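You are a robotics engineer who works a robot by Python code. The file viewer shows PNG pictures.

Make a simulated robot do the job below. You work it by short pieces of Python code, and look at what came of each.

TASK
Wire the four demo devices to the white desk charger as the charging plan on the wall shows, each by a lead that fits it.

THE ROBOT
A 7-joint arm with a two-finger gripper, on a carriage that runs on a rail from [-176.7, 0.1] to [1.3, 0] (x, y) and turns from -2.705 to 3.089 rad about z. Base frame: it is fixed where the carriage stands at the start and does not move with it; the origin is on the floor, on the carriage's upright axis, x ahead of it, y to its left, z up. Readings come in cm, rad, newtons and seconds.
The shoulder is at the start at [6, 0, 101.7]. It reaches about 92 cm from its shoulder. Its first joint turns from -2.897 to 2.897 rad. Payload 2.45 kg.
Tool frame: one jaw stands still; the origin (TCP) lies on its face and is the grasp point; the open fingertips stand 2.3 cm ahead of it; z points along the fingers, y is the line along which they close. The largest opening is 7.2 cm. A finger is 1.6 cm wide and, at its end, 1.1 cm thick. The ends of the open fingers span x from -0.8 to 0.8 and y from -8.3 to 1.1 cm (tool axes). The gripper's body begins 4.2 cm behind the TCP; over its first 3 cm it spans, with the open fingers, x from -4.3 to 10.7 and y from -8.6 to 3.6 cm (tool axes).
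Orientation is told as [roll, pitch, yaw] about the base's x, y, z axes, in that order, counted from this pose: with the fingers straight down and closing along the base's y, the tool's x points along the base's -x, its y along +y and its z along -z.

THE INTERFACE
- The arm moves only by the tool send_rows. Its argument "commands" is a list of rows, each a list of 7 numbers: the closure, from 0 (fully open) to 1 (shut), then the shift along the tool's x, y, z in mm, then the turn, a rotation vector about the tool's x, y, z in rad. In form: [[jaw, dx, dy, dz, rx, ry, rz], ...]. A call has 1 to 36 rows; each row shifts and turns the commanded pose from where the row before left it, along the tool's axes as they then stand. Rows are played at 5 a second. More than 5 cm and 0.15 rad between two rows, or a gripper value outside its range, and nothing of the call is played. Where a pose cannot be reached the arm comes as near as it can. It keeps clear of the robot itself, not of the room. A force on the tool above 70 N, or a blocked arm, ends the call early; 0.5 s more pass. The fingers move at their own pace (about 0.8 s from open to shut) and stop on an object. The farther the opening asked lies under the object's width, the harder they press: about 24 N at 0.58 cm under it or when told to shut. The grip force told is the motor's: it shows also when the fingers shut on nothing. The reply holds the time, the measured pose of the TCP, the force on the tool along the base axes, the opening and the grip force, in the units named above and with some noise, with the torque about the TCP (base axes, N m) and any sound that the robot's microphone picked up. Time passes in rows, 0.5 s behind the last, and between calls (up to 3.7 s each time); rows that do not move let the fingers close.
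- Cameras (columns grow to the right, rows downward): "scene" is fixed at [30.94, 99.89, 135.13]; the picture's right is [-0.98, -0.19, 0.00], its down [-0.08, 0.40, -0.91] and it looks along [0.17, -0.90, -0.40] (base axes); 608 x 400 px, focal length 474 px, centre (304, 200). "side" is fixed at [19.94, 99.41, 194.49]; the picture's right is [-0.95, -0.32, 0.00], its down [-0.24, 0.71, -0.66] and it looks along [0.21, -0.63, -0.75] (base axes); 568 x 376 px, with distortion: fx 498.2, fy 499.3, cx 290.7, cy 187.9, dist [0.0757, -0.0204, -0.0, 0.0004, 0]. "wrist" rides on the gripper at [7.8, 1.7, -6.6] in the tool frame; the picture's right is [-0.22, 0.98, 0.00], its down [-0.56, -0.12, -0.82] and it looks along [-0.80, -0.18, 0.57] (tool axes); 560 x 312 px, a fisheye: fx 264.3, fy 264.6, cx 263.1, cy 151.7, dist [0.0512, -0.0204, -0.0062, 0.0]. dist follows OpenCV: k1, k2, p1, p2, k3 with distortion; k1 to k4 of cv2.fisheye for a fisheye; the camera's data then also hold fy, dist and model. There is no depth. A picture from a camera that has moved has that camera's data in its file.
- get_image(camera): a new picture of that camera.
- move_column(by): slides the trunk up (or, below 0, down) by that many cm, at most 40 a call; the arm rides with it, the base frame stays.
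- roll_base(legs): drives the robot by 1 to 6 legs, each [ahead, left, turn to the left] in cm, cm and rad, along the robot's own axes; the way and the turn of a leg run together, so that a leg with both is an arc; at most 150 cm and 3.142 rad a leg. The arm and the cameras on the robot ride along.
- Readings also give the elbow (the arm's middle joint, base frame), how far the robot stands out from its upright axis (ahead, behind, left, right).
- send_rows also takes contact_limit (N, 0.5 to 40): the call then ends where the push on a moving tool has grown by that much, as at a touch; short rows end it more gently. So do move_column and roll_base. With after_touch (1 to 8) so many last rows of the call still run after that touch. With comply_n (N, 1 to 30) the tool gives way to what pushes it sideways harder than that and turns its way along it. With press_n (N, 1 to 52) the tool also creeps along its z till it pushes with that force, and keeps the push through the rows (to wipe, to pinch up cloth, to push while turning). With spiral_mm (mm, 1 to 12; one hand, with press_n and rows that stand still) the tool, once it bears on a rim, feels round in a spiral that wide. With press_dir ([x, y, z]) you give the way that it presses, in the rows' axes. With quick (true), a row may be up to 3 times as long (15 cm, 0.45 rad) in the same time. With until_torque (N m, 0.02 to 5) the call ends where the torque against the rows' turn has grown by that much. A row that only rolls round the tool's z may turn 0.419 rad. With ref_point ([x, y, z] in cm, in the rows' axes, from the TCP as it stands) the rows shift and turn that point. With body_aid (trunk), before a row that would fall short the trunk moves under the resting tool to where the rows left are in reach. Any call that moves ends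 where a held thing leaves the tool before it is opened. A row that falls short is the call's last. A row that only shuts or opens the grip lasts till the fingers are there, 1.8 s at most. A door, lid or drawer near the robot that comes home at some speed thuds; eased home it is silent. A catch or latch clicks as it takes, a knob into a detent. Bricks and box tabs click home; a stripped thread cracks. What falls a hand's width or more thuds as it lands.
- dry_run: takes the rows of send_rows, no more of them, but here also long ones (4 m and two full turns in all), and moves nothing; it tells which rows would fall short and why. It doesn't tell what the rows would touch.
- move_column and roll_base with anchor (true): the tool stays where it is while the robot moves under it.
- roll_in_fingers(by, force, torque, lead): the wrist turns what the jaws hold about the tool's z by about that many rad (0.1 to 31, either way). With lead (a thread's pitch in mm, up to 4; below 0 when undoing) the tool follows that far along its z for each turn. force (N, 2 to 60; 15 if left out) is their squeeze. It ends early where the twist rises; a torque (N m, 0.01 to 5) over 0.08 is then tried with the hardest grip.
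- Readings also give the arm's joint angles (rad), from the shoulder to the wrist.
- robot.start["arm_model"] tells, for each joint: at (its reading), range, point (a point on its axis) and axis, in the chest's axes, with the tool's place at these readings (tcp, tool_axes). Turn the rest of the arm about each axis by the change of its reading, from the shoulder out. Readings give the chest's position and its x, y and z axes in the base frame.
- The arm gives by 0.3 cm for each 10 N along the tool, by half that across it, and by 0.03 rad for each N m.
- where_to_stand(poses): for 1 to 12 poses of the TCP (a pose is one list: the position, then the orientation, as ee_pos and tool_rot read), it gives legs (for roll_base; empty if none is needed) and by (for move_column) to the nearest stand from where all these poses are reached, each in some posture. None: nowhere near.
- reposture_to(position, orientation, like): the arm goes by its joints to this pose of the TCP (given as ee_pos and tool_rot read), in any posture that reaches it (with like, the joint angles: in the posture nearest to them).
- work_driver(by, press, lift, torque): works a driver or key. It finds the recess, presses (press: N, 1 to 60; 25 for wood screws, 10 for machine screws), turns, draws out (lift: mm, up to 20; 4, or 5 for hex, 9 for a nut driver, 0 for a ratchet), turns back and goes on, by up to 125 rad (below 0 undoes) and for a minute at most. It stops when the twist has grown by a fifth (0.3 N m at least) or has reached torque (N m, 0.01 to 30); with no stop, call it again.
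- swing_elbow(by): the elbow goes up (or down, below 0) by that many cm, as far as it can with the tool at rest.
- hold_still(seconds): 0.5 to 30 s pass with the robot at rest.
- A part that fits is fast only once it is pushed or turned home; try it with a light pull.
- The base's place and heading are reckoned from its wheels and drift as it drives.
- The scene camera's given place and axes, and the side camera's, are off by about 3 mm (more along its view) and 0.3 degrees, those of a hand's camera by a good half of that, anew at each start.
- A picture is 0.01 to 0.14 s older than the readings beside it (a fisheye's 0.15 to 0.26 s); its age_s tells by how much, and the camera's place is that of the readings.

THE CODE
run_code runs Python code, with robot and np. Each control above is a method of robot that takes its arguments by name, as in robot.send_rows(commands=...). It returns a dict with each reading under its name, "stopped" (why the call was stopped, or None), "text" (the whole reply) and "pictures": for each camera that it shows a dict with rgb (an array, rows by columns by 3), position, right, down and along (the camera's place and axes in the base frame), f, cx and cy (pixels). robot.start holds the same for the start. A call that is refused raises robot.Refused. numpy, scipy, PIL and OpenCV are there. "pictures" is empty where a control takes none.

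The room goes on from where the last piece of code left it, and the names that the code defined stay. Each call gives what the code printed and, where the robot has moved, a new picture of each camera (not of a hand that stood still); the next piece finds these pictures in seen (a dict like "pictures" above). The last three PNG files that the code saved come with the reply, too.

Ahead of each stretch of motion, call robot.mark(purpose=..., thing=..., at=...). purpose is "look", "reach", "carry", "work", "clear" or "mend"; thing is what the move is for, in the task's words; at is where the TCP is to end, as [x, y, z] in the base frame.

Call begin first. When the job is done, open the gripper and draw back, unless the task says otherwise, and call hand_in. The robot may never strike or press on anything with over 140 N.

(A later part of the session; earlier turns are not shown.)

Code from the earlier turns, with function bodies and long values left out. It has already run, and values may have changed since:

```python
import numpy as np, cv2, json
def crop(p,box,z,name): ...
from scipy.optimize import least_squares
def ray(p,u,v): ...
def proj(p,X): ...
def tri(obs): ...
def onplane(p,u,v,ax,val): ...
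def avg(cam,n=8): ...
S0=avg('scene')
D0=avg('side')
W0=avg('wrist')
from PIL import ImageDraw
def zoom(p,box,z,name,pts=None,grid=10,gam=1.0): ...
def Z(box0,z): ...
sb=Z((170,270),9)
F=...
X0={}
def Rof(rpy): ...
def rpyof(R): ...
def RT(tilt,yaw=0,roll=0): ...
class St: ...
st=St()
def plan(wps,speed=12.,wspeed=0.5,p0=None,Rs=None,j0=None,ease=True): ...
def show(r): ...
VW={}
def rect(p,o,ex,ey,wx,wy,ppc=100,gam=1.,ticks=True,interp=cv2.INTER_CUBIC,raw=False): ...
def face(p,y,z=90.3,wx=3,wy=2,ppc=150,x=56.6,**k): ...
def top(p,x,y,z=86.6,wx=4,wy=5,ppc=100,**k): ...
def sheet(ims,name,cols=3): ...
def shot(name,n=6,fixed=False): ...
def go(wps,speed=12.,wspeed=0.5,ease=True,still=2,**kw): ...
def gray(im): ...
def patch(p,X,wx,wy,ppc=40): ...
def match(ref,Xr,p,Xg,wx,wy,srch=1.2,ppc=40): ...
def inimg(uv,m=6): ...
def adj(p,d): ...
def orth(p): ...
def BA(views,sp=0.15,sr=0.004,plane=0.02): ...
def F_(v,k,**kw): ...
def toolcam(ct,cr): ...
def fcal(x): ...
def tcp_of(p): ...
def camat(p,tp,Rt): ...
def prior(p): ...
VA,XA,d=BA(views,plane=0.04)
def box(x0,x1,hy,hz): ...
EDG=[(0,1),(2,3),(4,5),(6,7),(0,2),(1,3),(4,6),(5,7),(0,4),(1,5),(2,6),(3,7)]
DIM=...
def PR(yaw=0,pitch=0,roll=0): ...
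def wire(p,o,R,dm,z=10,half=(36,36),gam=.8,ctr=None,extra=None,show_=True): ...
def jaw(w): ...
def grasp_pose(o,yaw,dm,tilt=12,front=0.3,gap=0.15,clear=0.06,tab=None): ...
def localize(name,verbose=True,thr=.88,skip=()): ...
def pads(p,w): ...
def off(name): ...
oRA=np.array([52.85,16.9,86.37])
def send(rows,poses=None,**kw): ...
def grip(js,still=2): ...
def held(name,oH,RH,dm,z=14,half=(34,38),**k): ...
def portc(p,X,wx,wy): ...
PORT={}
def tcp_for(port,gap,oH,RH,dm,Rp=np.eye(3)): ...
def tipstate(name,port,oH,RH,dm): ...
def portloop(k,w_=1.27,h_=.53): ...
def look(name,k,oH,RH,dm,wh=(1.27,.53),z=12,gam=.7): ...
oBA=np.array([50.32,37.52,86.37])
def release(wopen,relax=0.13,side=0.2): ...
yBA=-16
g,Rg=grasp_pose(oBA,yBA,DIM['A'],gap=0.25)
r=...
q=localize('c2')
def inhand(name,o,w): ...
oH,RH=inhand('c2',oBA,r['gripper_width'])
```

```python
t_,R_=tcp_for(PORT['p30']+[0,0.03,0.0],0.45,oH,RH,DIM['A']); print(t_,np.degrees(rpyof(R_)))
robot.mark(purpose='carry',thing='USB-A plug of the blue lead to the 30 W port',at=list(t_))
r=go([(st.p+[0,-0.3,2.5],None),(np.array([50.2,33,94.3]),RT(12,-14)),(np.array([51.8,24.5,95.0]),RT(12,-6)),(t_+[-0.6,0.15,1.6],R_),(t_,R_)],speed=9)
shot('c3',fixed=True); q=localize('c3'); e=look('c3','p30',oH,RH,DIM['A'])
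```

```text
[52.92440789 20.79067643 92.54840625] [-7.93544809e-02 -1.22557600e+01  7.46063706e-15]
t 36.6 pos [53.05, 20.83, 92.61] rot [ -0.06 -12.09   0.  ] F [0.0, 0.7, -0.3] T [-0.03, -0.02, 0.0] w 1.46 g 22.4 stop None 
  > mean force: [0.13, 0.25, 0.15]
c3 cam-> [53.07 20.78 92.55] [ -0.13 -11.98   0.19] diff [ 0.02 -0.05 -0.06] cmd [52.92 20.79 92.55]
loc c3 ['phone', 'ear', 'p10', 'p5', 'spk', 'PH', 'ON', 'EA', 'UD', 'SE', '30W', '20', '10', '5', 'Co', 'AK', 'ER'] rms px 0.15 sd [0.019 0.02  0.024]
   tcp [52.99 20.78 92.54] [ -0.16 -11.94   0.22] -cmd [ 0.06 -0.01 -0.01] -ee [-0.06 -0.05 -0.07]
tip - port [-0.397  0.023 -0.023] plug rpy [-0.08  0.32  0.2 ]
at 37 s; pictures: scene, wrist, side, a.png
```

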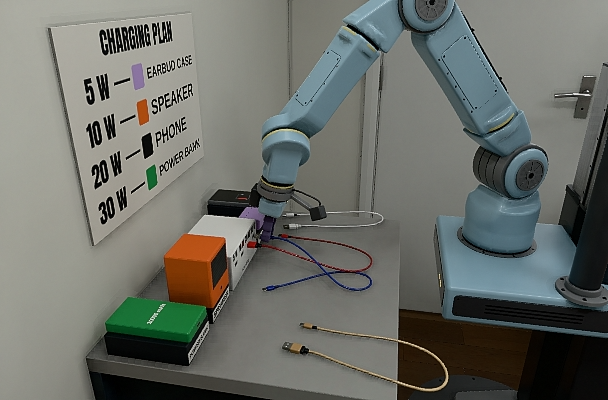

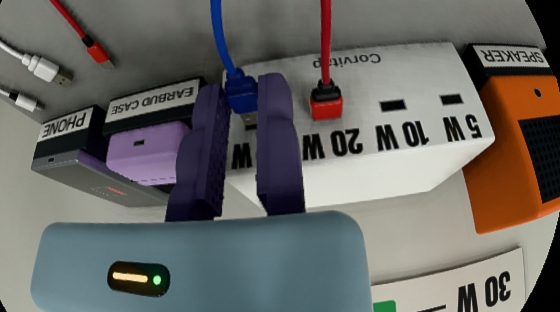

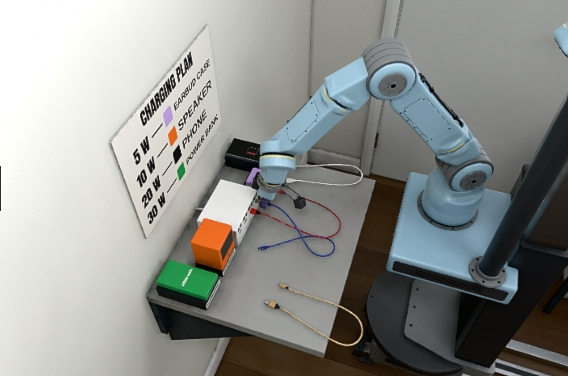

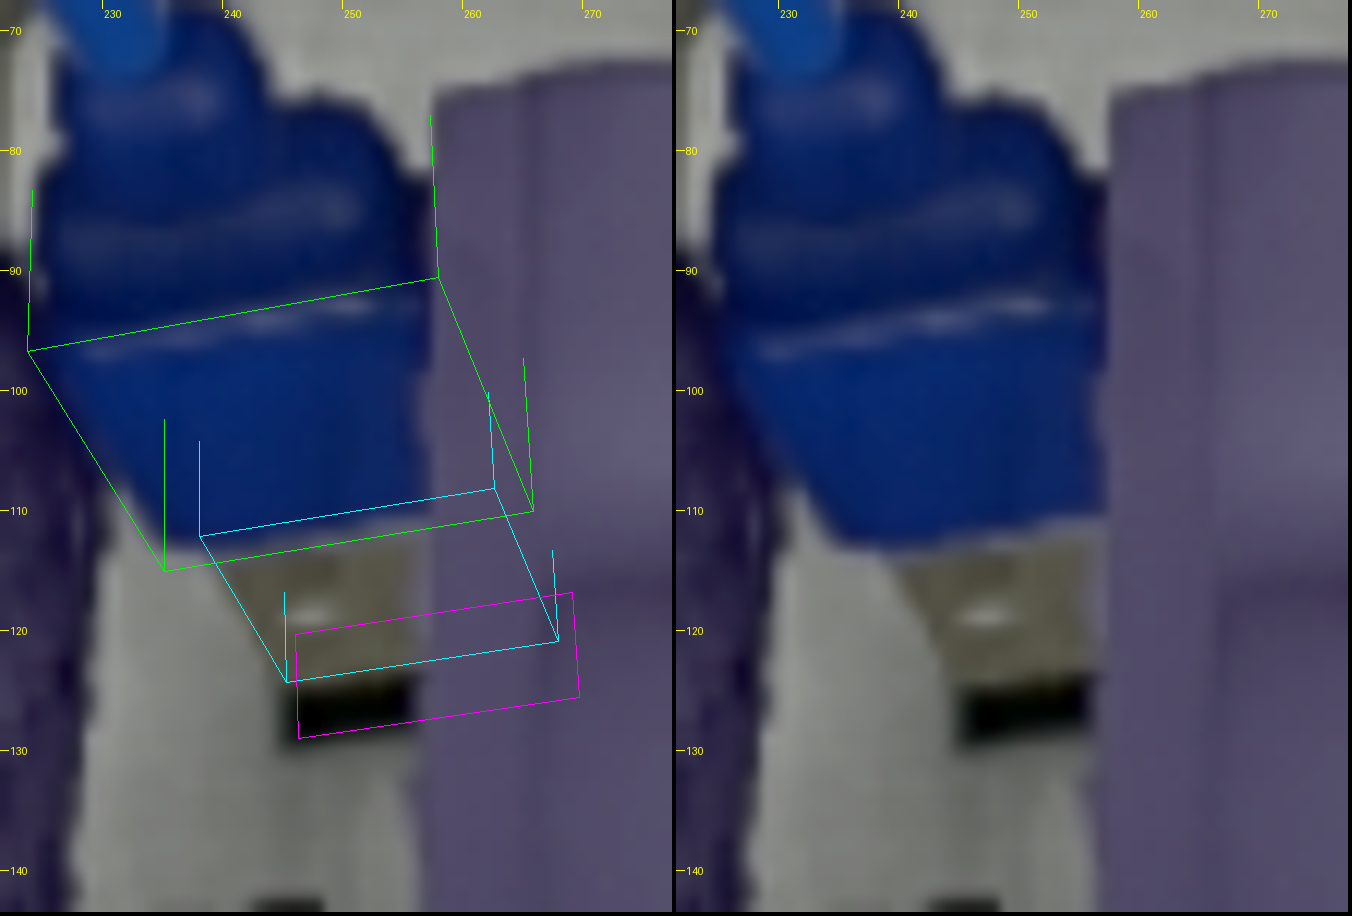

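```python
robot.mark(purpose='work',thing='press the blue USB-A plug into the 30 W port',at=list(st.p+[1.5,0,0]))
r=go([(st.p+[0.25,0.0,0.02],None),(st.p+[2.0,0.0,0.0],None)],speed=0.9,ease=False,contact_limit=18)
shot('c4',n=3); q=localize('c4'); e=look('c4','p30',oH,RH,DIM['A'])
```

```text
t 39.6 pos [54.46, 20.79, 92.69] rot [ -0.23 -11.86  -0.23] F [-12.2, -0.2, 1.2] T [-0.06, 0.26, -0.12] w 1.46 g 22.9 stop None 
  > mean force: [-11.73, -0.79, 1.24]
  > heard: snap
c4 cam-> [54.62 20.76 92.6 ] [ -0.18 -11.69  -0.2 ] diff [ 0.16 -0.03 -0.09] cmd [54.92 20.79 92.55]
loc c4 ['phone', 'ear', 'p10', 'p5', 'PH', 'ON', 'EA', 'UD', 'SE', '20', '10', '5', 'Co', 'ER'] rms px 0.17 sd [0.021 0.024 0.021]
   tcp [54.54 20.82 92.61] [ -0.14 -11.65  -0.09] -cmd [-0.38  0.03  0.06] -ee [ 0.08  0.03 -0.08]
tip - port [1.142 0.052 0.028] plug rpy [-0.06  0.61 -0.1 ]
at 40 s; pictures: scene, wrist, side, a.png
```

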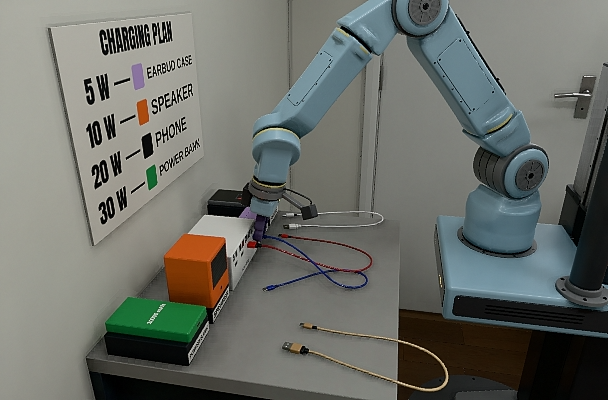

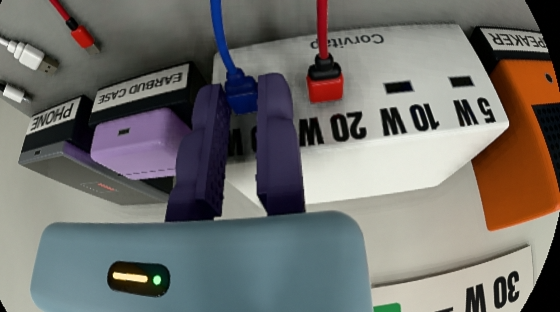

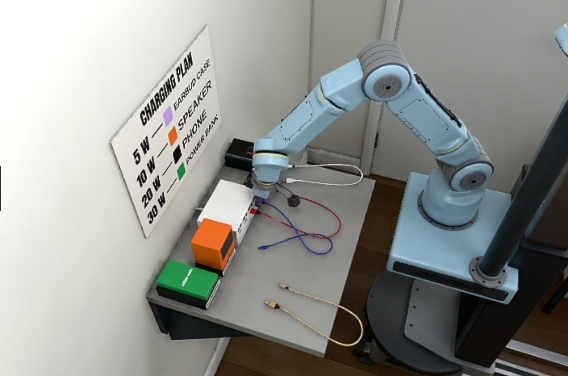

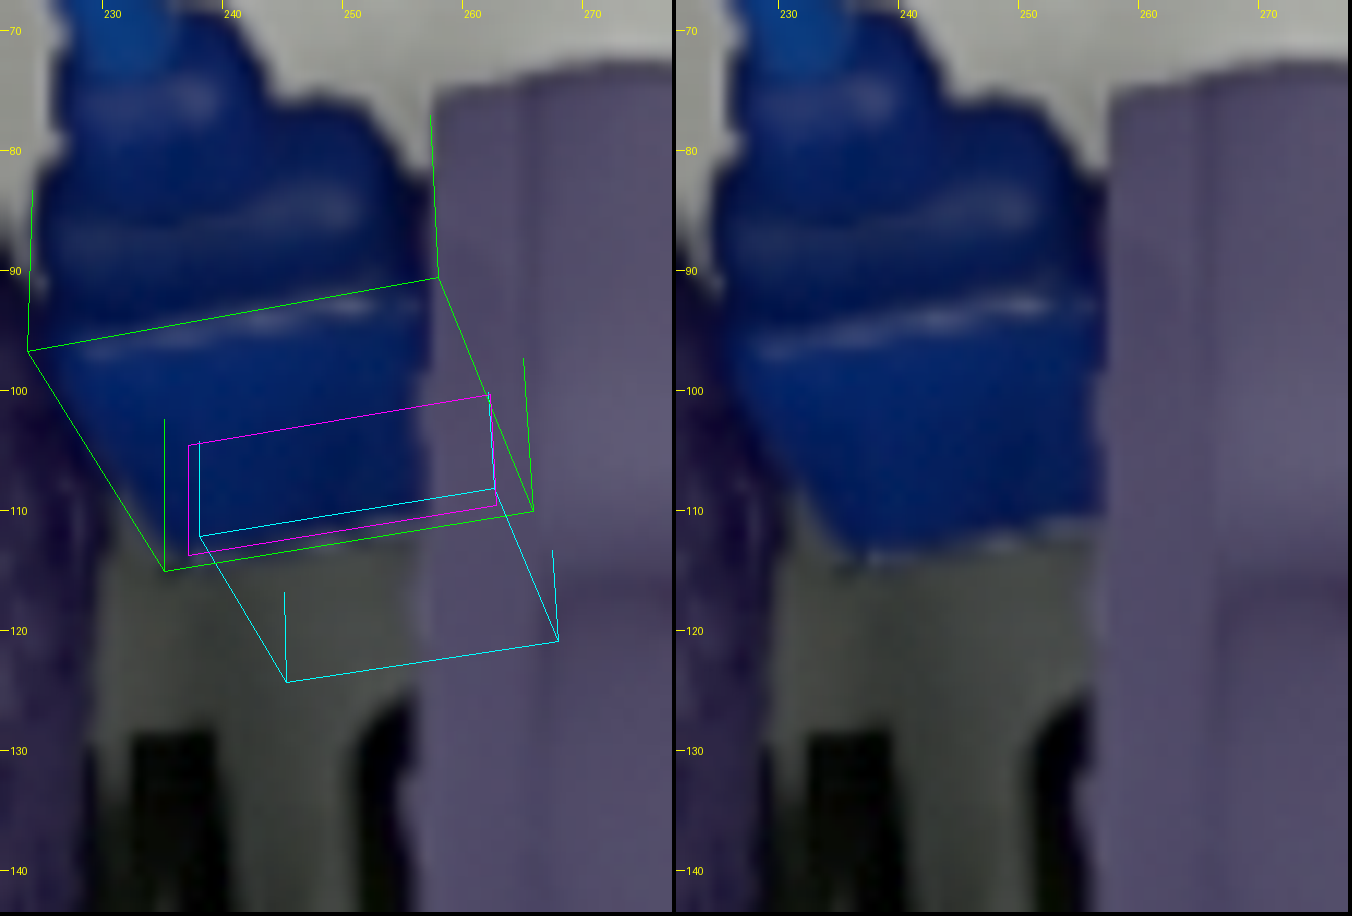

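```python
def pull(name,k,dm,back=0.23):
    tp=tcp_of(VA[name])[0]
    r=go([(np.array([tp[0]-back,st.p[1],st.p[2]+0.03]),None)],speed=1.5,ease=False)
    shot(name+'p',n=3,fixed=True); localize(name+'p',verbose=False); return tipstate(name+'p',PORT[k],oH,RH,dm)
robot.mark(purpose='work',thing='light pull on the blue USB-A plug',at=list(tcp_of(q)[0]-[0.1,0,0]))
pull('c4','p30',DIM['A'])
Sx=VW['c4p']['S'];Dx=VW['c4p']['D']
zoom(Sx,(235,200,405,365),8,'a.png'); zoom(Dx,(235,180,375,320),9,'b.png')
```

```text
t 40.7 pos [54.43, 20.77, 92.66] rot [  0.   -12.49   0.  ] F [2.3, 0.1, 0.1] T [0.02, -0.06, 0.04] w 1.46 g 22.9 stop None 
  > mean force: [2.72, 0.55, -0.52]
c4p cam-> [54.52 20.67 92.61] [ -0.02 -12.39   0.03] diff [ 0.09 -0.1  -0.05] cmd [54.31 20.79 92.58]
tip - port [1.138 0.05  0.037] plug rpy [ 0.09 -0.13  0.14]
at 41 s; pictures: scene, wrist, side, a.png, b.png
```

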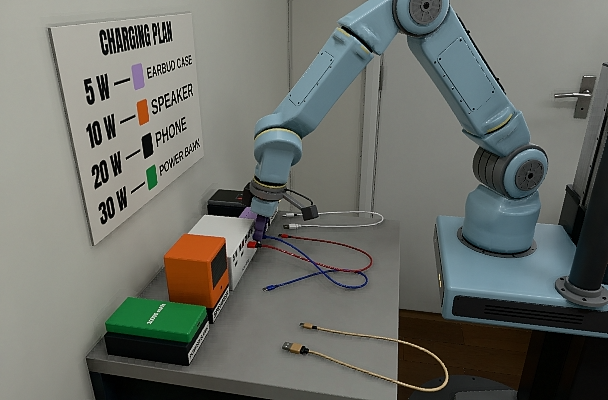

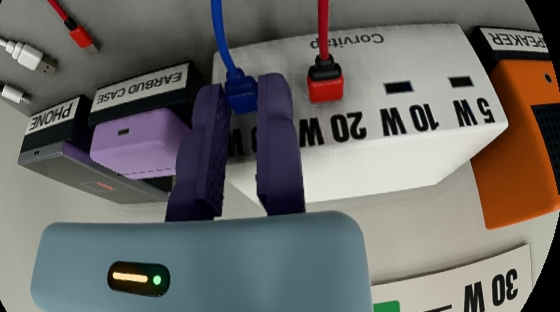

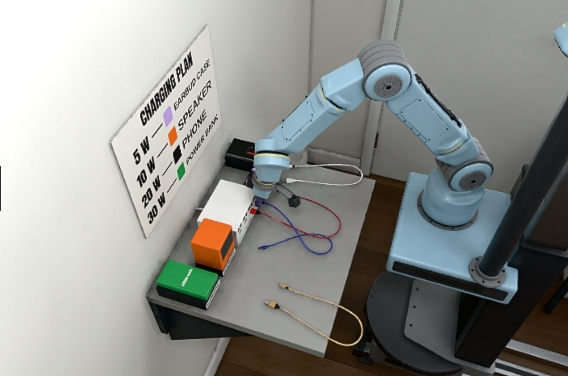

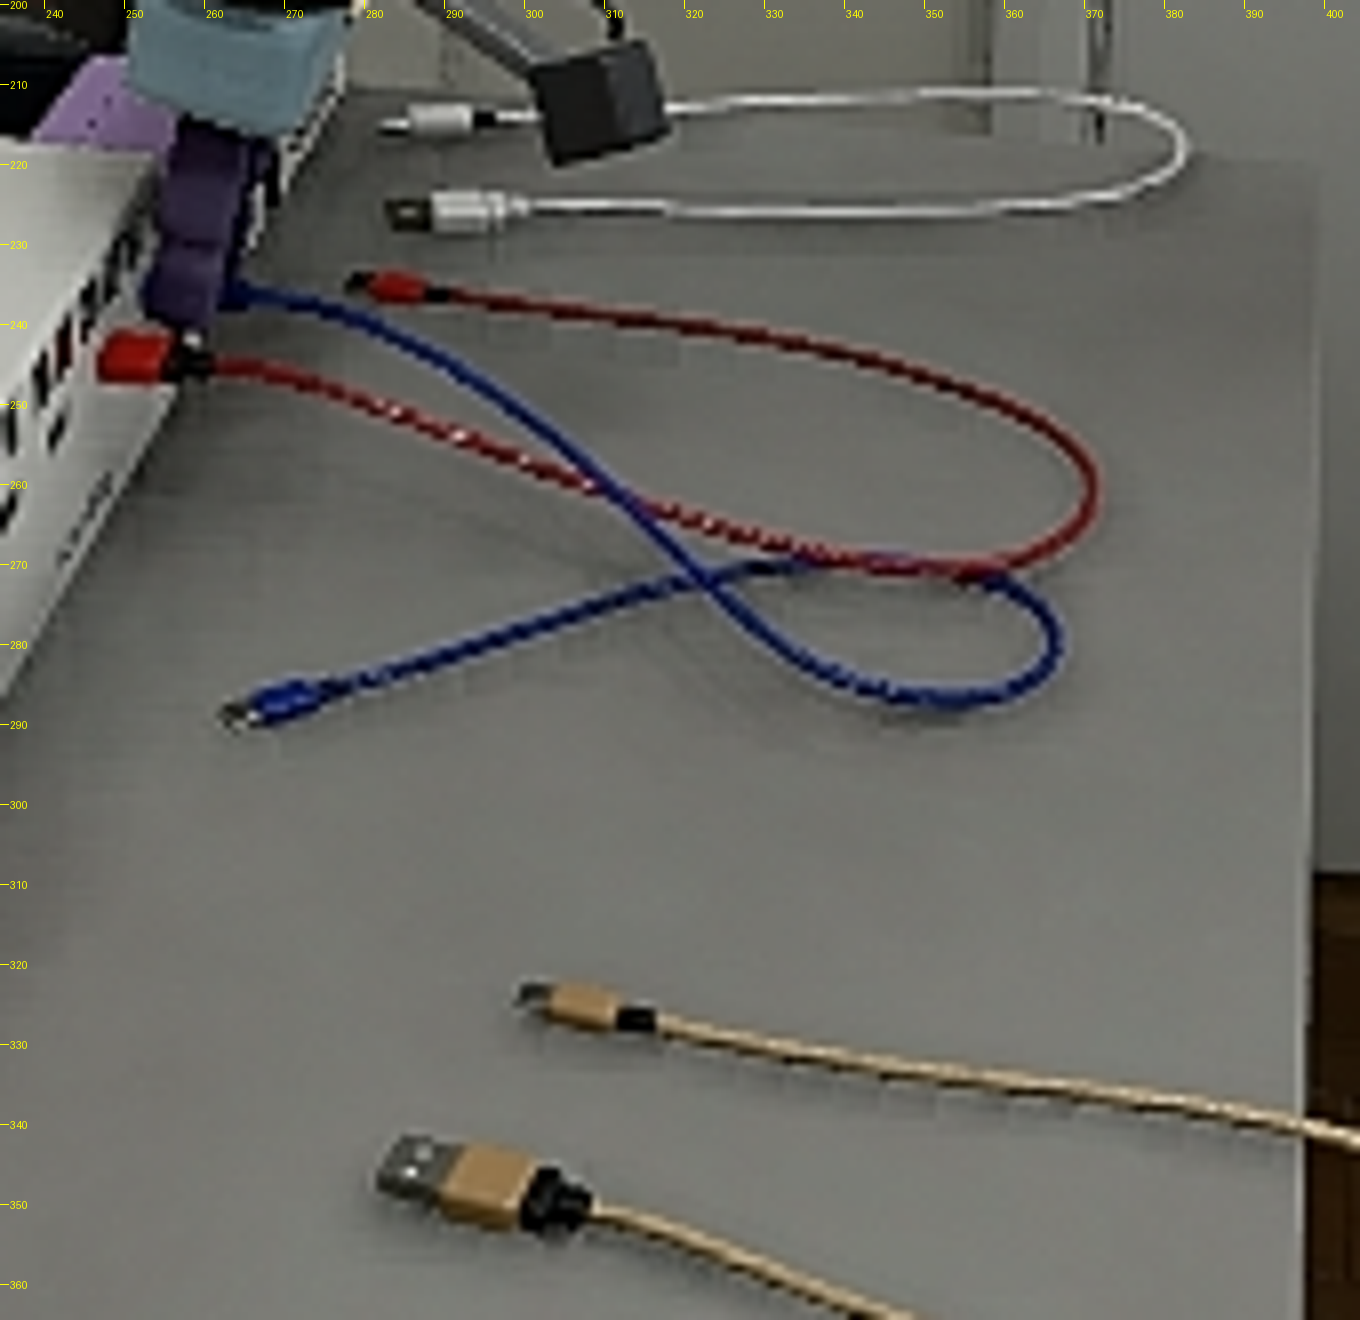

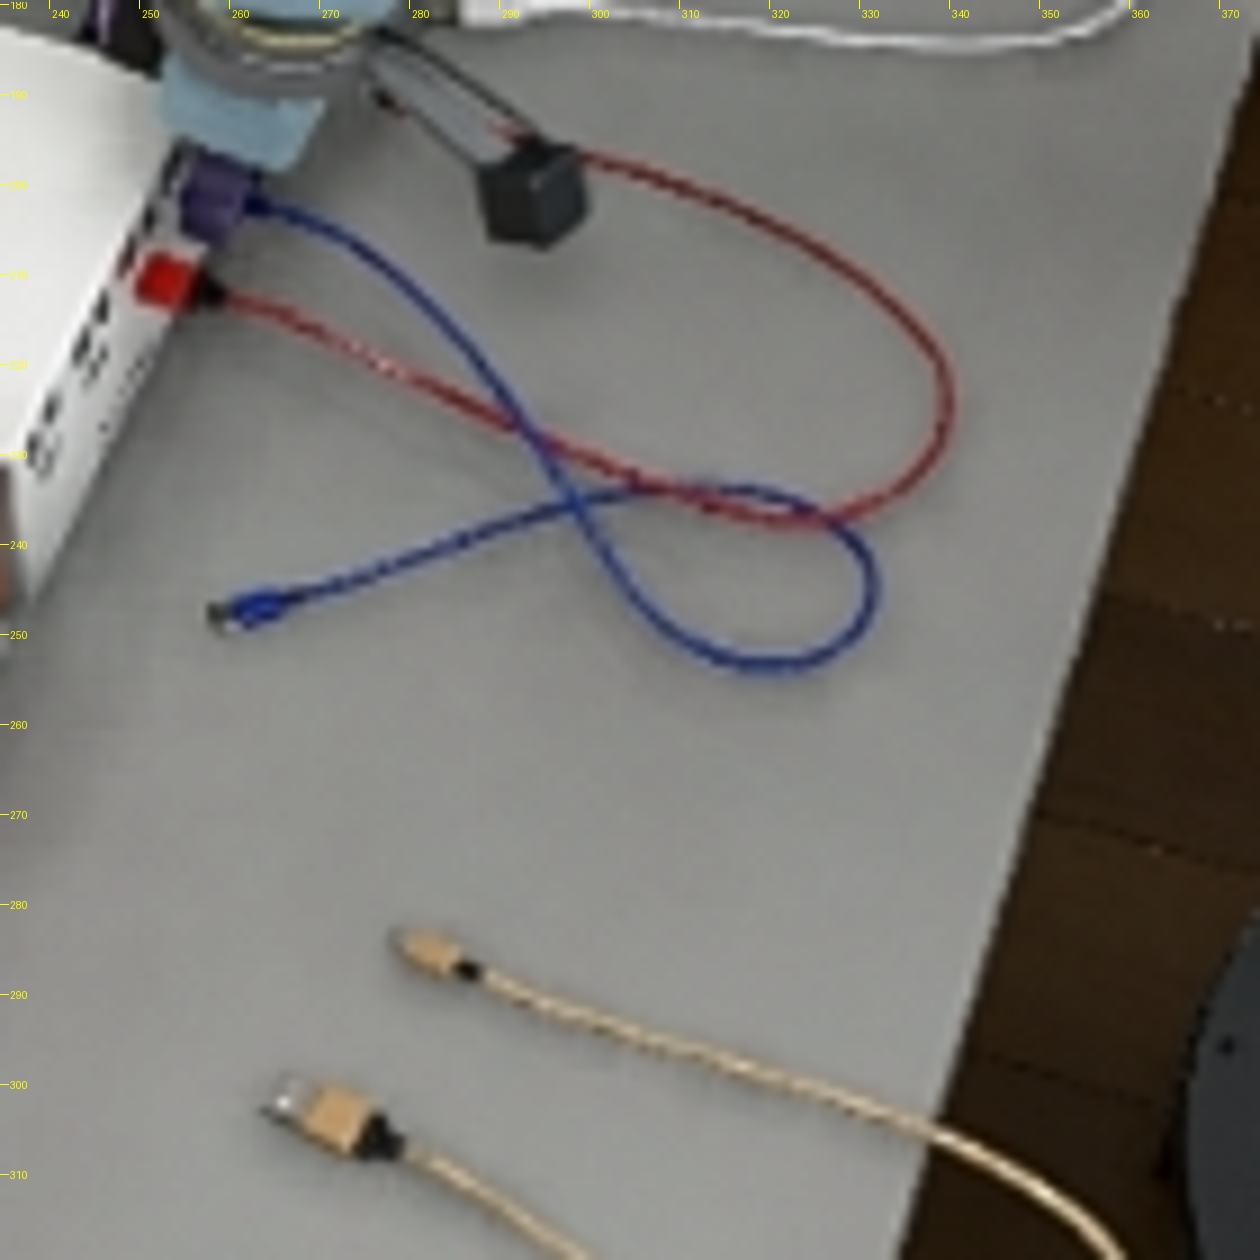

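```python
known={'p5':PORT['p5'],'p10':PORT['p10'],'p20':PORT['p20'],'p30':PORT['p30'],'spk':PORT['spk'],'ear':PORT['ear'],
 'rdA':oRA+PR(-3)@[-.8,0,0.05],'blA':oBA+PR(-16)@[-.8,0,0.05]}
F['pb']=[(S0,*sb(258,490))]; known['pb']=PORT['pb']
free=['whS','whA','rdS','blS','goS','goA','pb_bfl','spk_bfl','ch_bfr','ch_bfl']; zf=dict(whS=86.47,whA=86.4,rdS=86.3,blS=86.3,goS=86.3,goA=86.4,pb_bfl=86,spk_bfl=86,ch_bfr=86,ch_bfl=86)
def ff(x):
    cs={id(S0):adj(S0,x[:6]),id(D0):adj(D0,x[6:12]),id(W0):VA['a0']}; R=[x[:3]/.35,x[3:6]/.006,x[6:9]/.35,x[9:12]/.006]
    for k in list(known)+free:
        X=known[k] if k in known else np.r_[x[12+2*free.index(k):14+2*free.index(k)],zf[k]]
        for p,u,v in F[k]: R.append((proj(cs[id(p)],X)-[u,v])/.4)
    return np.concatenate(R)
r_=least_squares(ff,np.r_[np.zeros(12),np.array([X0[k][:2] for k in free]).ravel()],loss='soft_l1'); dS,dD=r_.x[:6],r_.x[6:12]
print(dS.round(3),dD.round(3),np.sqrt(np.mean(r_.fun**2))); print(dict(zip(free,r_.x[12:].reshape(-1,2).round(2).tolist())))
def fx(name):
    a=adj(S0,dS);a['rgb']=VW[name]['S']['rgb']; b=adj(D0,dD); b['rgb']=VW[name]['D']['rgb']; return a,b
Sx,Dx=fx('c4p')
sheet([top(p,48,30.5,z=86.3,wx=7,wy=8,ppc=80) for p in(Sx,Dx)],'a.png')
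Sy,Dy=fx('a1')
sheet([top(p,39,25,z=86.2,wx=56,wy=38,ppc=22) for p in(Dy,)],'b.png')
```

```text
[-0.483  0.087  0.155  0.002  0.005  0.004] [-0.092 -0.233 -0.133 -0.001  0.005  0.002] 0.8596850536325861
{'whS': [53.02, 1.34], 'whA': [51.27, 6.73], 'rdS': [51.92, 11.32], 'blS': [48.07, 32.34], 'goS': [41.39, 39.98], 'goA': [42.16, 45.54], 'pb_bfl': [56.48, 51.7], 'spk_bfl': [56.48, 42.2], 'ch_bfr': [56.29, 17.93], 'ch_bfl': [56.33, 32.74]}
at 41 s; pictures: a.png, b.png
```

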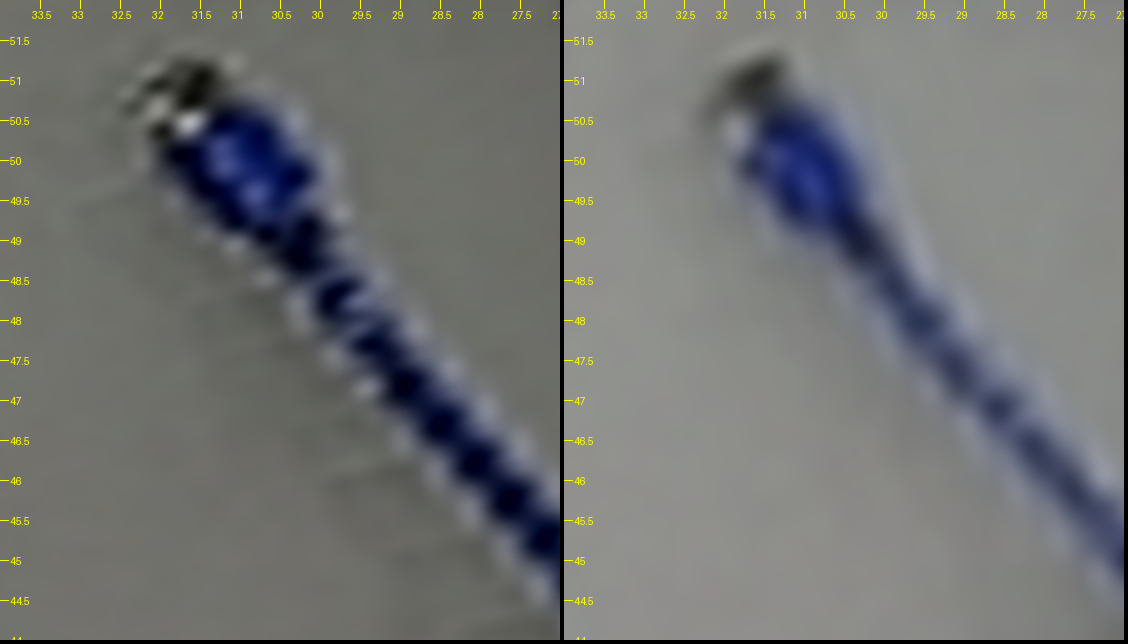

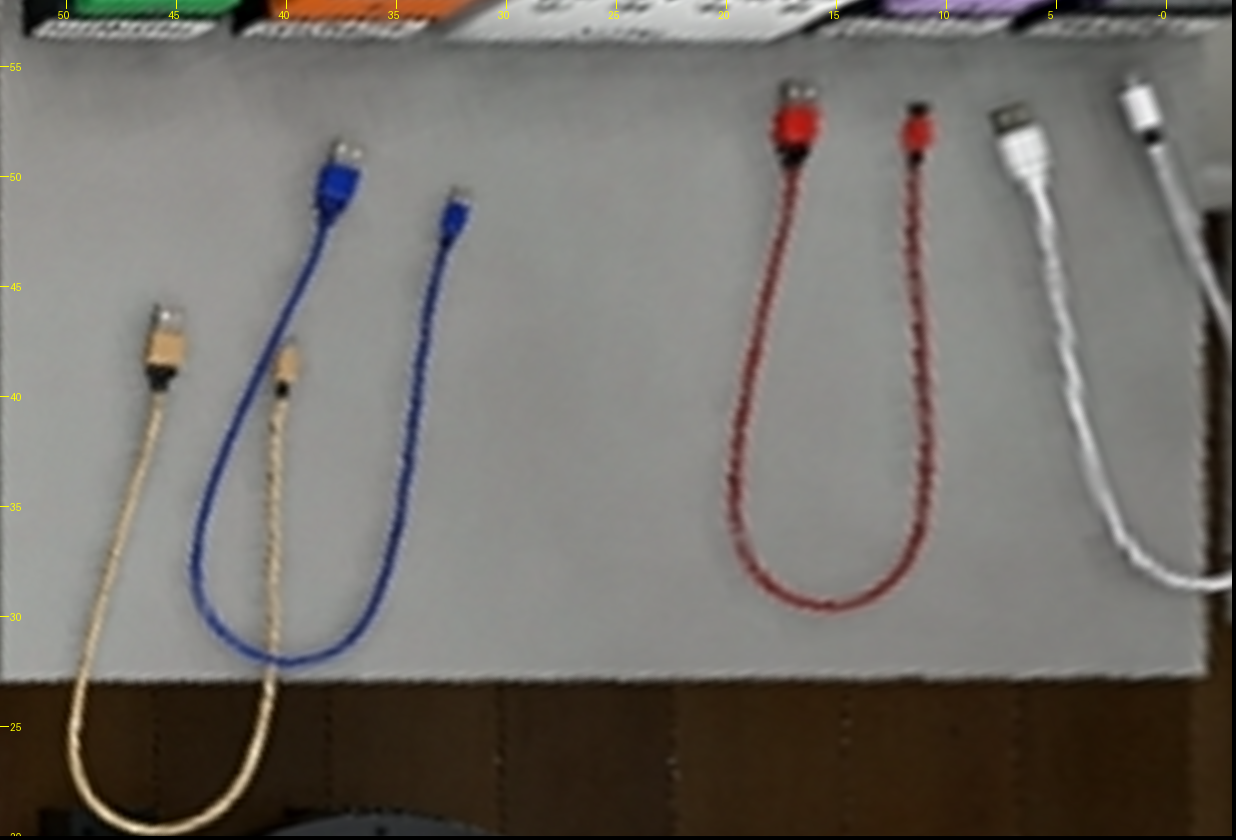

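```python
def boxc(xr,yr,zr): return np.array([(x,y,z) for x in xr for y in yr for z in zr])
def drawboxes(p,tp,Rt,boxes,half=45,z=8):
    c=proj(p,tp+Rt@[0,-2,-5]); bx=(int(c[0]-half),int(c[1]-half),int(c[0]+half),int(c[1]+half)); im=zoom(p,bx,z,None,gam=.6); d=ImageDraw.Draw(im)
    for B in boxes:
        uv=(proj(p,tp+B@Rt.T)-bx[:2]+.5)*z
        for a,b in EDG: d.line([*uv[a],*uv[b]],fill=(255,0,255))
    return im
HB=[boxc((-2,2),(-8.6,3.0),(-7.5,-4.2)),boxc((-4.3,-2),(-2,2),(-8.3,-4.7))]
ims=[]
for n in['a0','c1']:
    a,b=(adj(S0,dS),adj(D0,dD)) if n=='a0' else fx(n)
    tp,Rt=tcp_of(VA[n]); ims+=[drawboxes(a,tp,Rt,HB,half=40),drawboxes(b,tp,Rt,HB,half=40)]
sheet(ims,'a.png',2)
a=adj(S0,dS);b=adj(D0,dD);tp,Rt=tcp_of(VA['a0'])
print(Rt.T@(tri([(a,340.3,70.7),(b,336.3,63.3)])[0]-tp), Rt.T@(tri([(a,349.3,74),(b,344,69.5)])[0]-tp))
```

```text
[-4.36812051  1.3803977  -4.87946762] [-2.10124866  2.63445481 -4.41510484]
at 41 s; pictures: a.png
```

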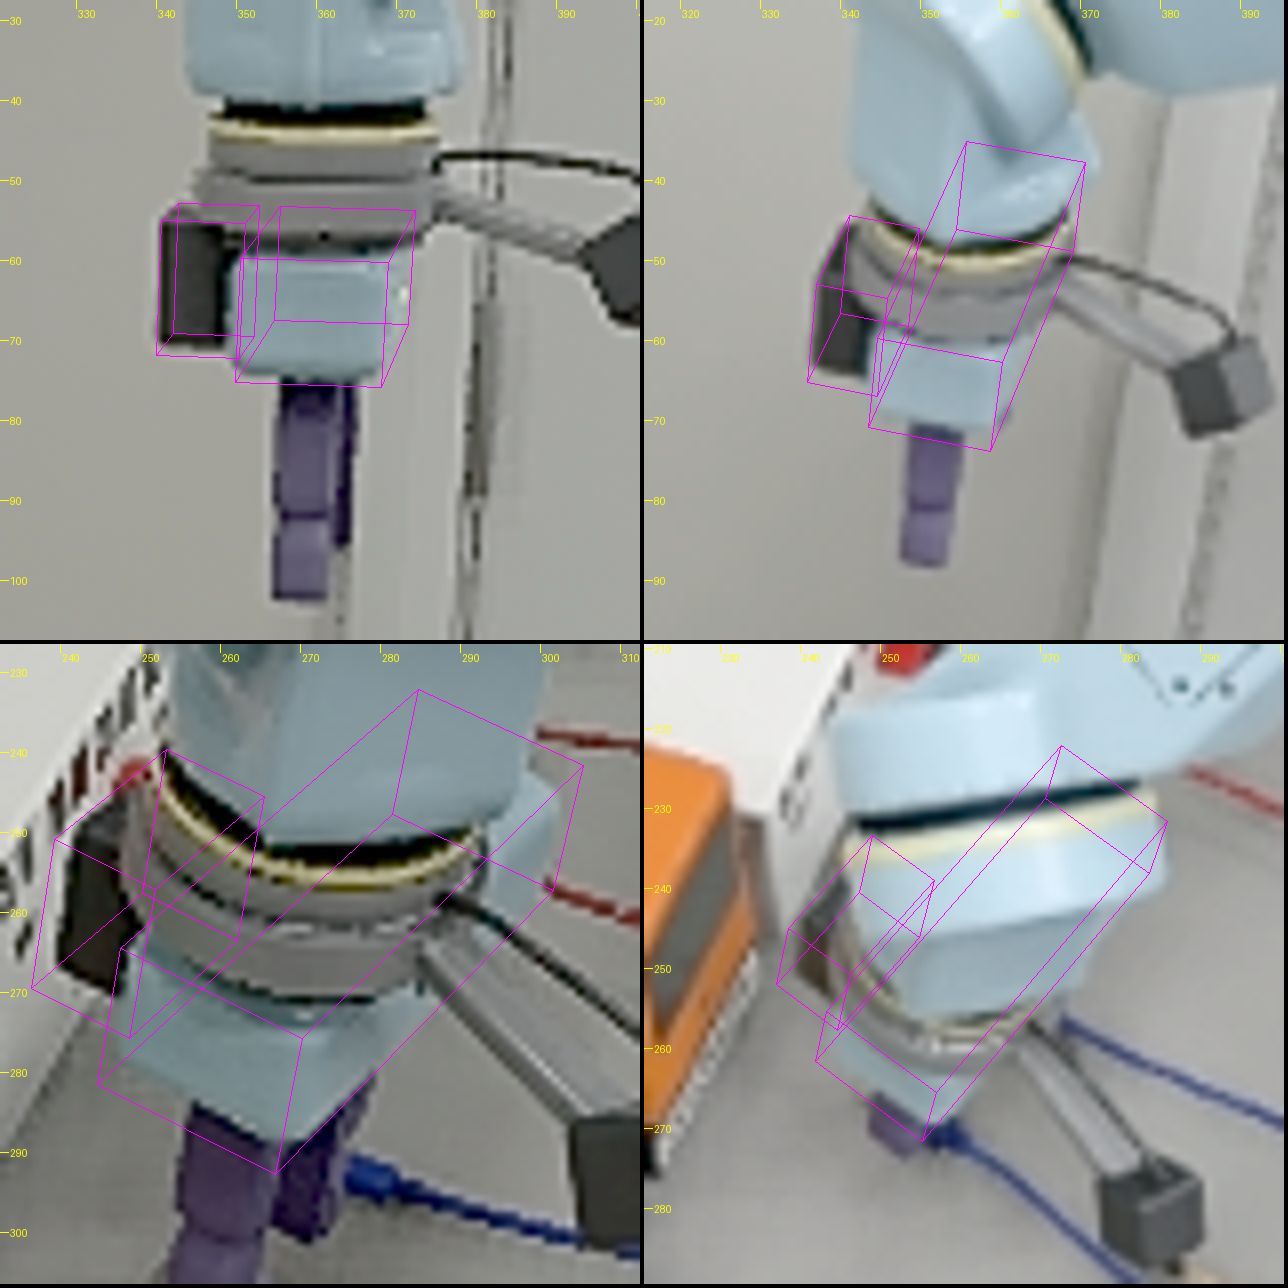

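```python
robot.mark(purpose='clear',thing='USB-A plug of the blue lead',at=list(st.p+[-0.5,0.2,1.8]))
r=release(2.1,relax=0.08)
oBS=np.array([50.45,31.4,86.28]); yBS=37
g,Rg=grasp_pose(oBS,yBS,DIM['C'],tilt=16,front=0.25,gap=0.25,clear=0.05)
robot.mark(purpose='reach',thing='small plug of the blue lead',at=list(g))
r=go([(st.p+[-0.5,0.05,1.8],None),(st.p+[-1.9,4.5,2.2],RT(13,12)),(g+[0.6,-1.2,3.2],RT(15.5,33)),(g+[-0.1,-0.1,1.3],Rg,jaw(2.0))],speed=9)
shot('d1',fixed=True); q=localize('d1')
sheet([wire(q,oBS,PR(yBS),DIM['C'],z=12,half=(42,38),extra=pads(q,q['w']))],'a.png')
```

```text
t 41.8 pos [54.42, 20.97, 92.5] rot [  0.   -12.49   0.  ] F [1.0, -0.6, -0.2] T [0.01, 0.04, 0.02] w 2.11 g 0.0 stop None 
t 44.7 pos [48.61, 30.93, 89.85] rot [ -0.17 -16.04  36.9 ] F [-0.2, -0.2, -0.4] T [0.01, 0.03, 0.04] w 2.11 g 0.0 stop None 
  > mean force: [0.49, 0.35, 0.05]
d1 cam-> [48.61 30.9  89.79] [ -0.08 -15.98  36.94] diff [ 0.   -0.03 -0.06] cmd [48.59 30.89 89.78]
loc d1 ['pb', '30', '30W', '20', 'Co', 'ap', 'SP', 'PO', 'NK'] rms px 0.18 sd [0.028 0.033 0.032]
   tcp [48.56 30.93 89.79] [ -0.2  -15.87  37.  ] -cmd [-0.03  0.04  0.01] -ee [-0.05 -0.   -0.06]
at 45 s; pictures: scene, wrist, side, a.png
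```

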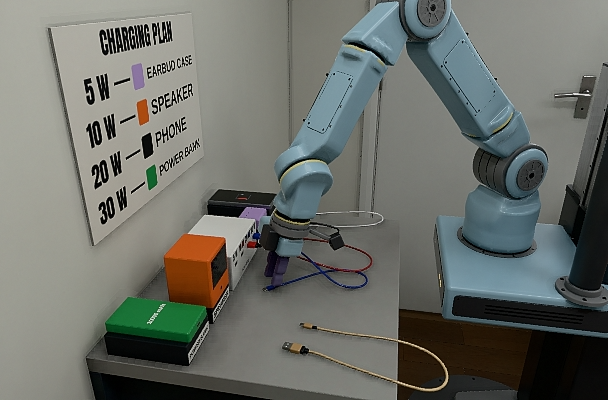

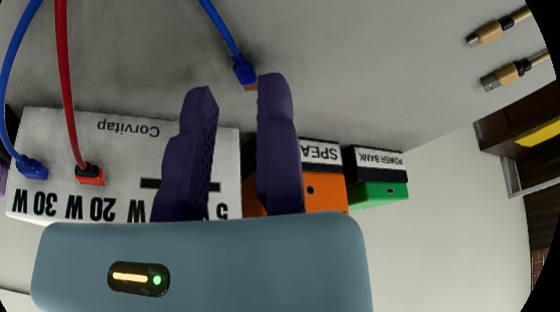

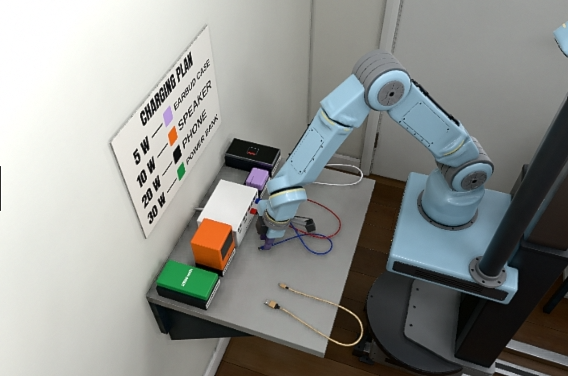

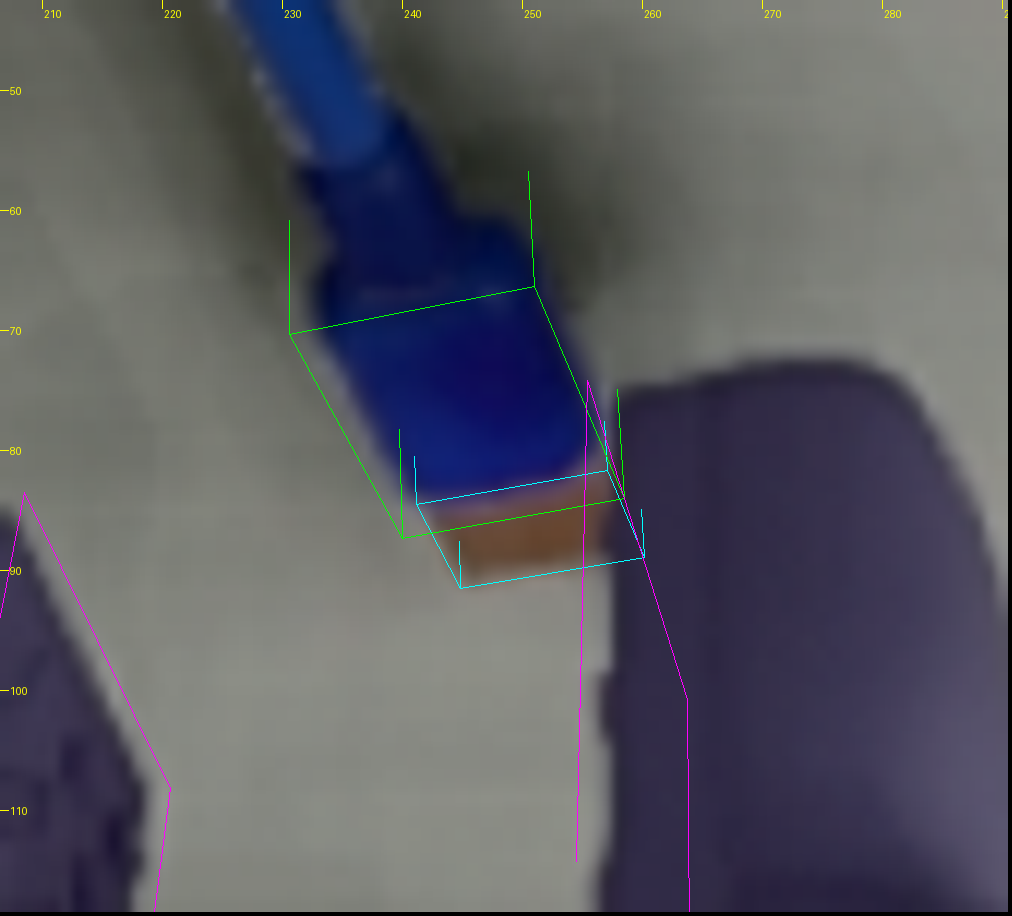

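```python
DIM['C'].update(L=.72,BL=1.4,bw=.46,bt=.24)
oRS=np.array([52.6,11.28,86.25])
sheet([wire(VA[v],oRS,PR(-4),DIM['C'],z=11,half=(20,24)) for v in['a1','a2','b3','b5','c3','c4']],'a.png')
sheet([top(VA['d1'],41.5,40,z=86.35,wx=3,wy=5,ppc=140),top(VA['d1'],42.3,45.5,z=86.55,wx=3,wy=5,ppc=140),zoom(VA['d1'],(455,5,535,100),7,None)],'b.png')
```

```text
at 45 s; pictures: a.png, b.png
```

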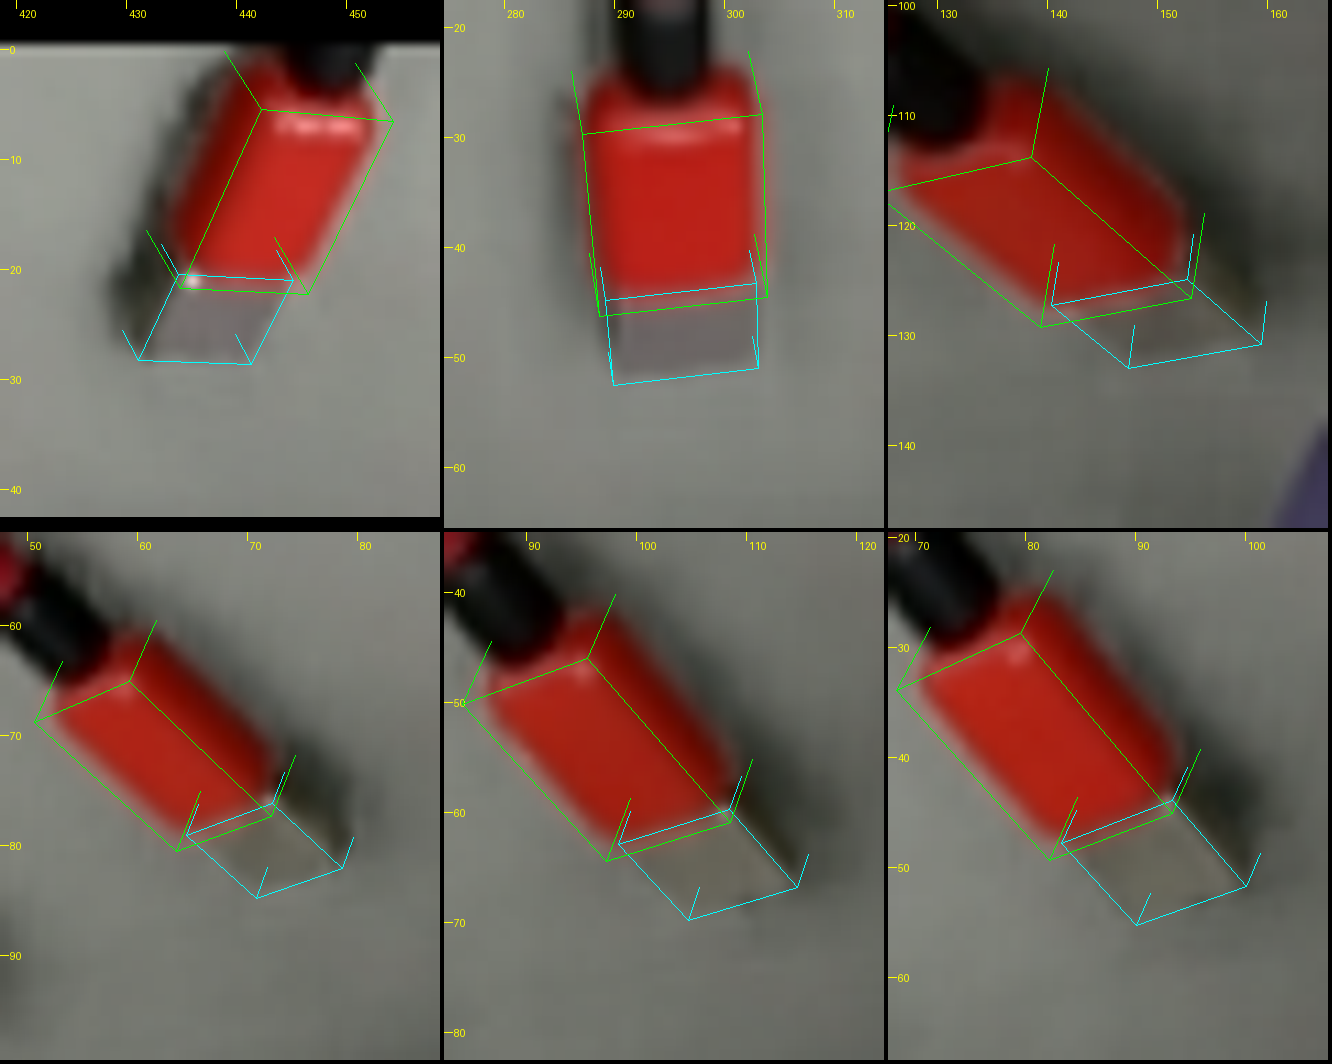

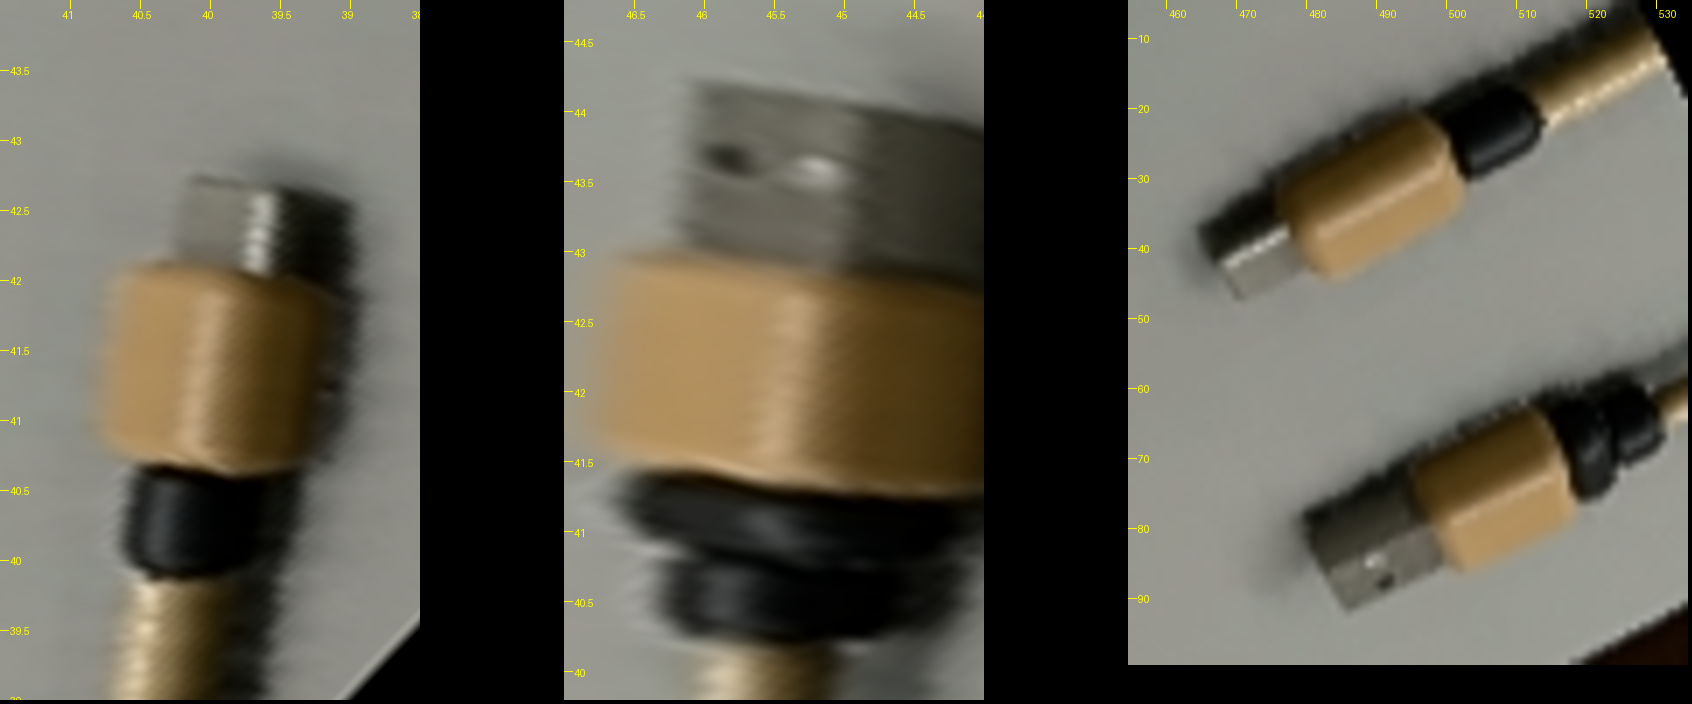

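```python
DIM['C'].update(L=.72,BL=1.4,bw=.46,bt=.225)
oBS=np.array([50.43,31.42,86.23])
sheet([wire(VA['d1'],oBS,PR(yBS),DIM['C'],z=14,half=(30,34))],'b.png')
g,Rg=grasp_pose(oBS,yBS,DIM['C'],tilt=13,front=0.17,gap=0.2,clear=0.01)
r=go([(g-off('d1'),Rg)],speed=1.6,contact_limit=4,still=2)
shot('d2'); q=localize('d2'); print('want',g)
sheet([wire(q,oBS,PR(yBS),DIM['C'],z=12,half=(42,38),extra=pads(q,q['w']))],'a.png')
```

```text
t 46.5 pos [48.93, 30.95, 88.54] rot [  0.06 -12.95  37.13] F [-0.8, 0.7, -0.2] T [-0.01, -0.03, -0.05] w 2.11 g 0.0 stop None 
  > mean force: [0.01, 0.06, 0.28]
d2 cam-> [48.95 30.98 88.51] [ -0.28 -12.94  37.34] diff [ 0.02  0.03 -0.03] cmd [48.89 31.02 88.42]
loc d2 ['pb', '30', 'Co', 'ap', 'SP', 'PO', 'NK'] rms px 0.17 sd [0.031 0.034 0.034]
   tcp [48.96 30.97 88.44] [ -0.23 -12.93  37.3 ] -cmd [ 0.07 -0.05  0.02] -ee [ 0.03  0.02 -0.1 ]
want [48.86129685 31.06430692 88.43101199]
at 47 s; pictures: scene, wrist, side, b.png, a.png
```

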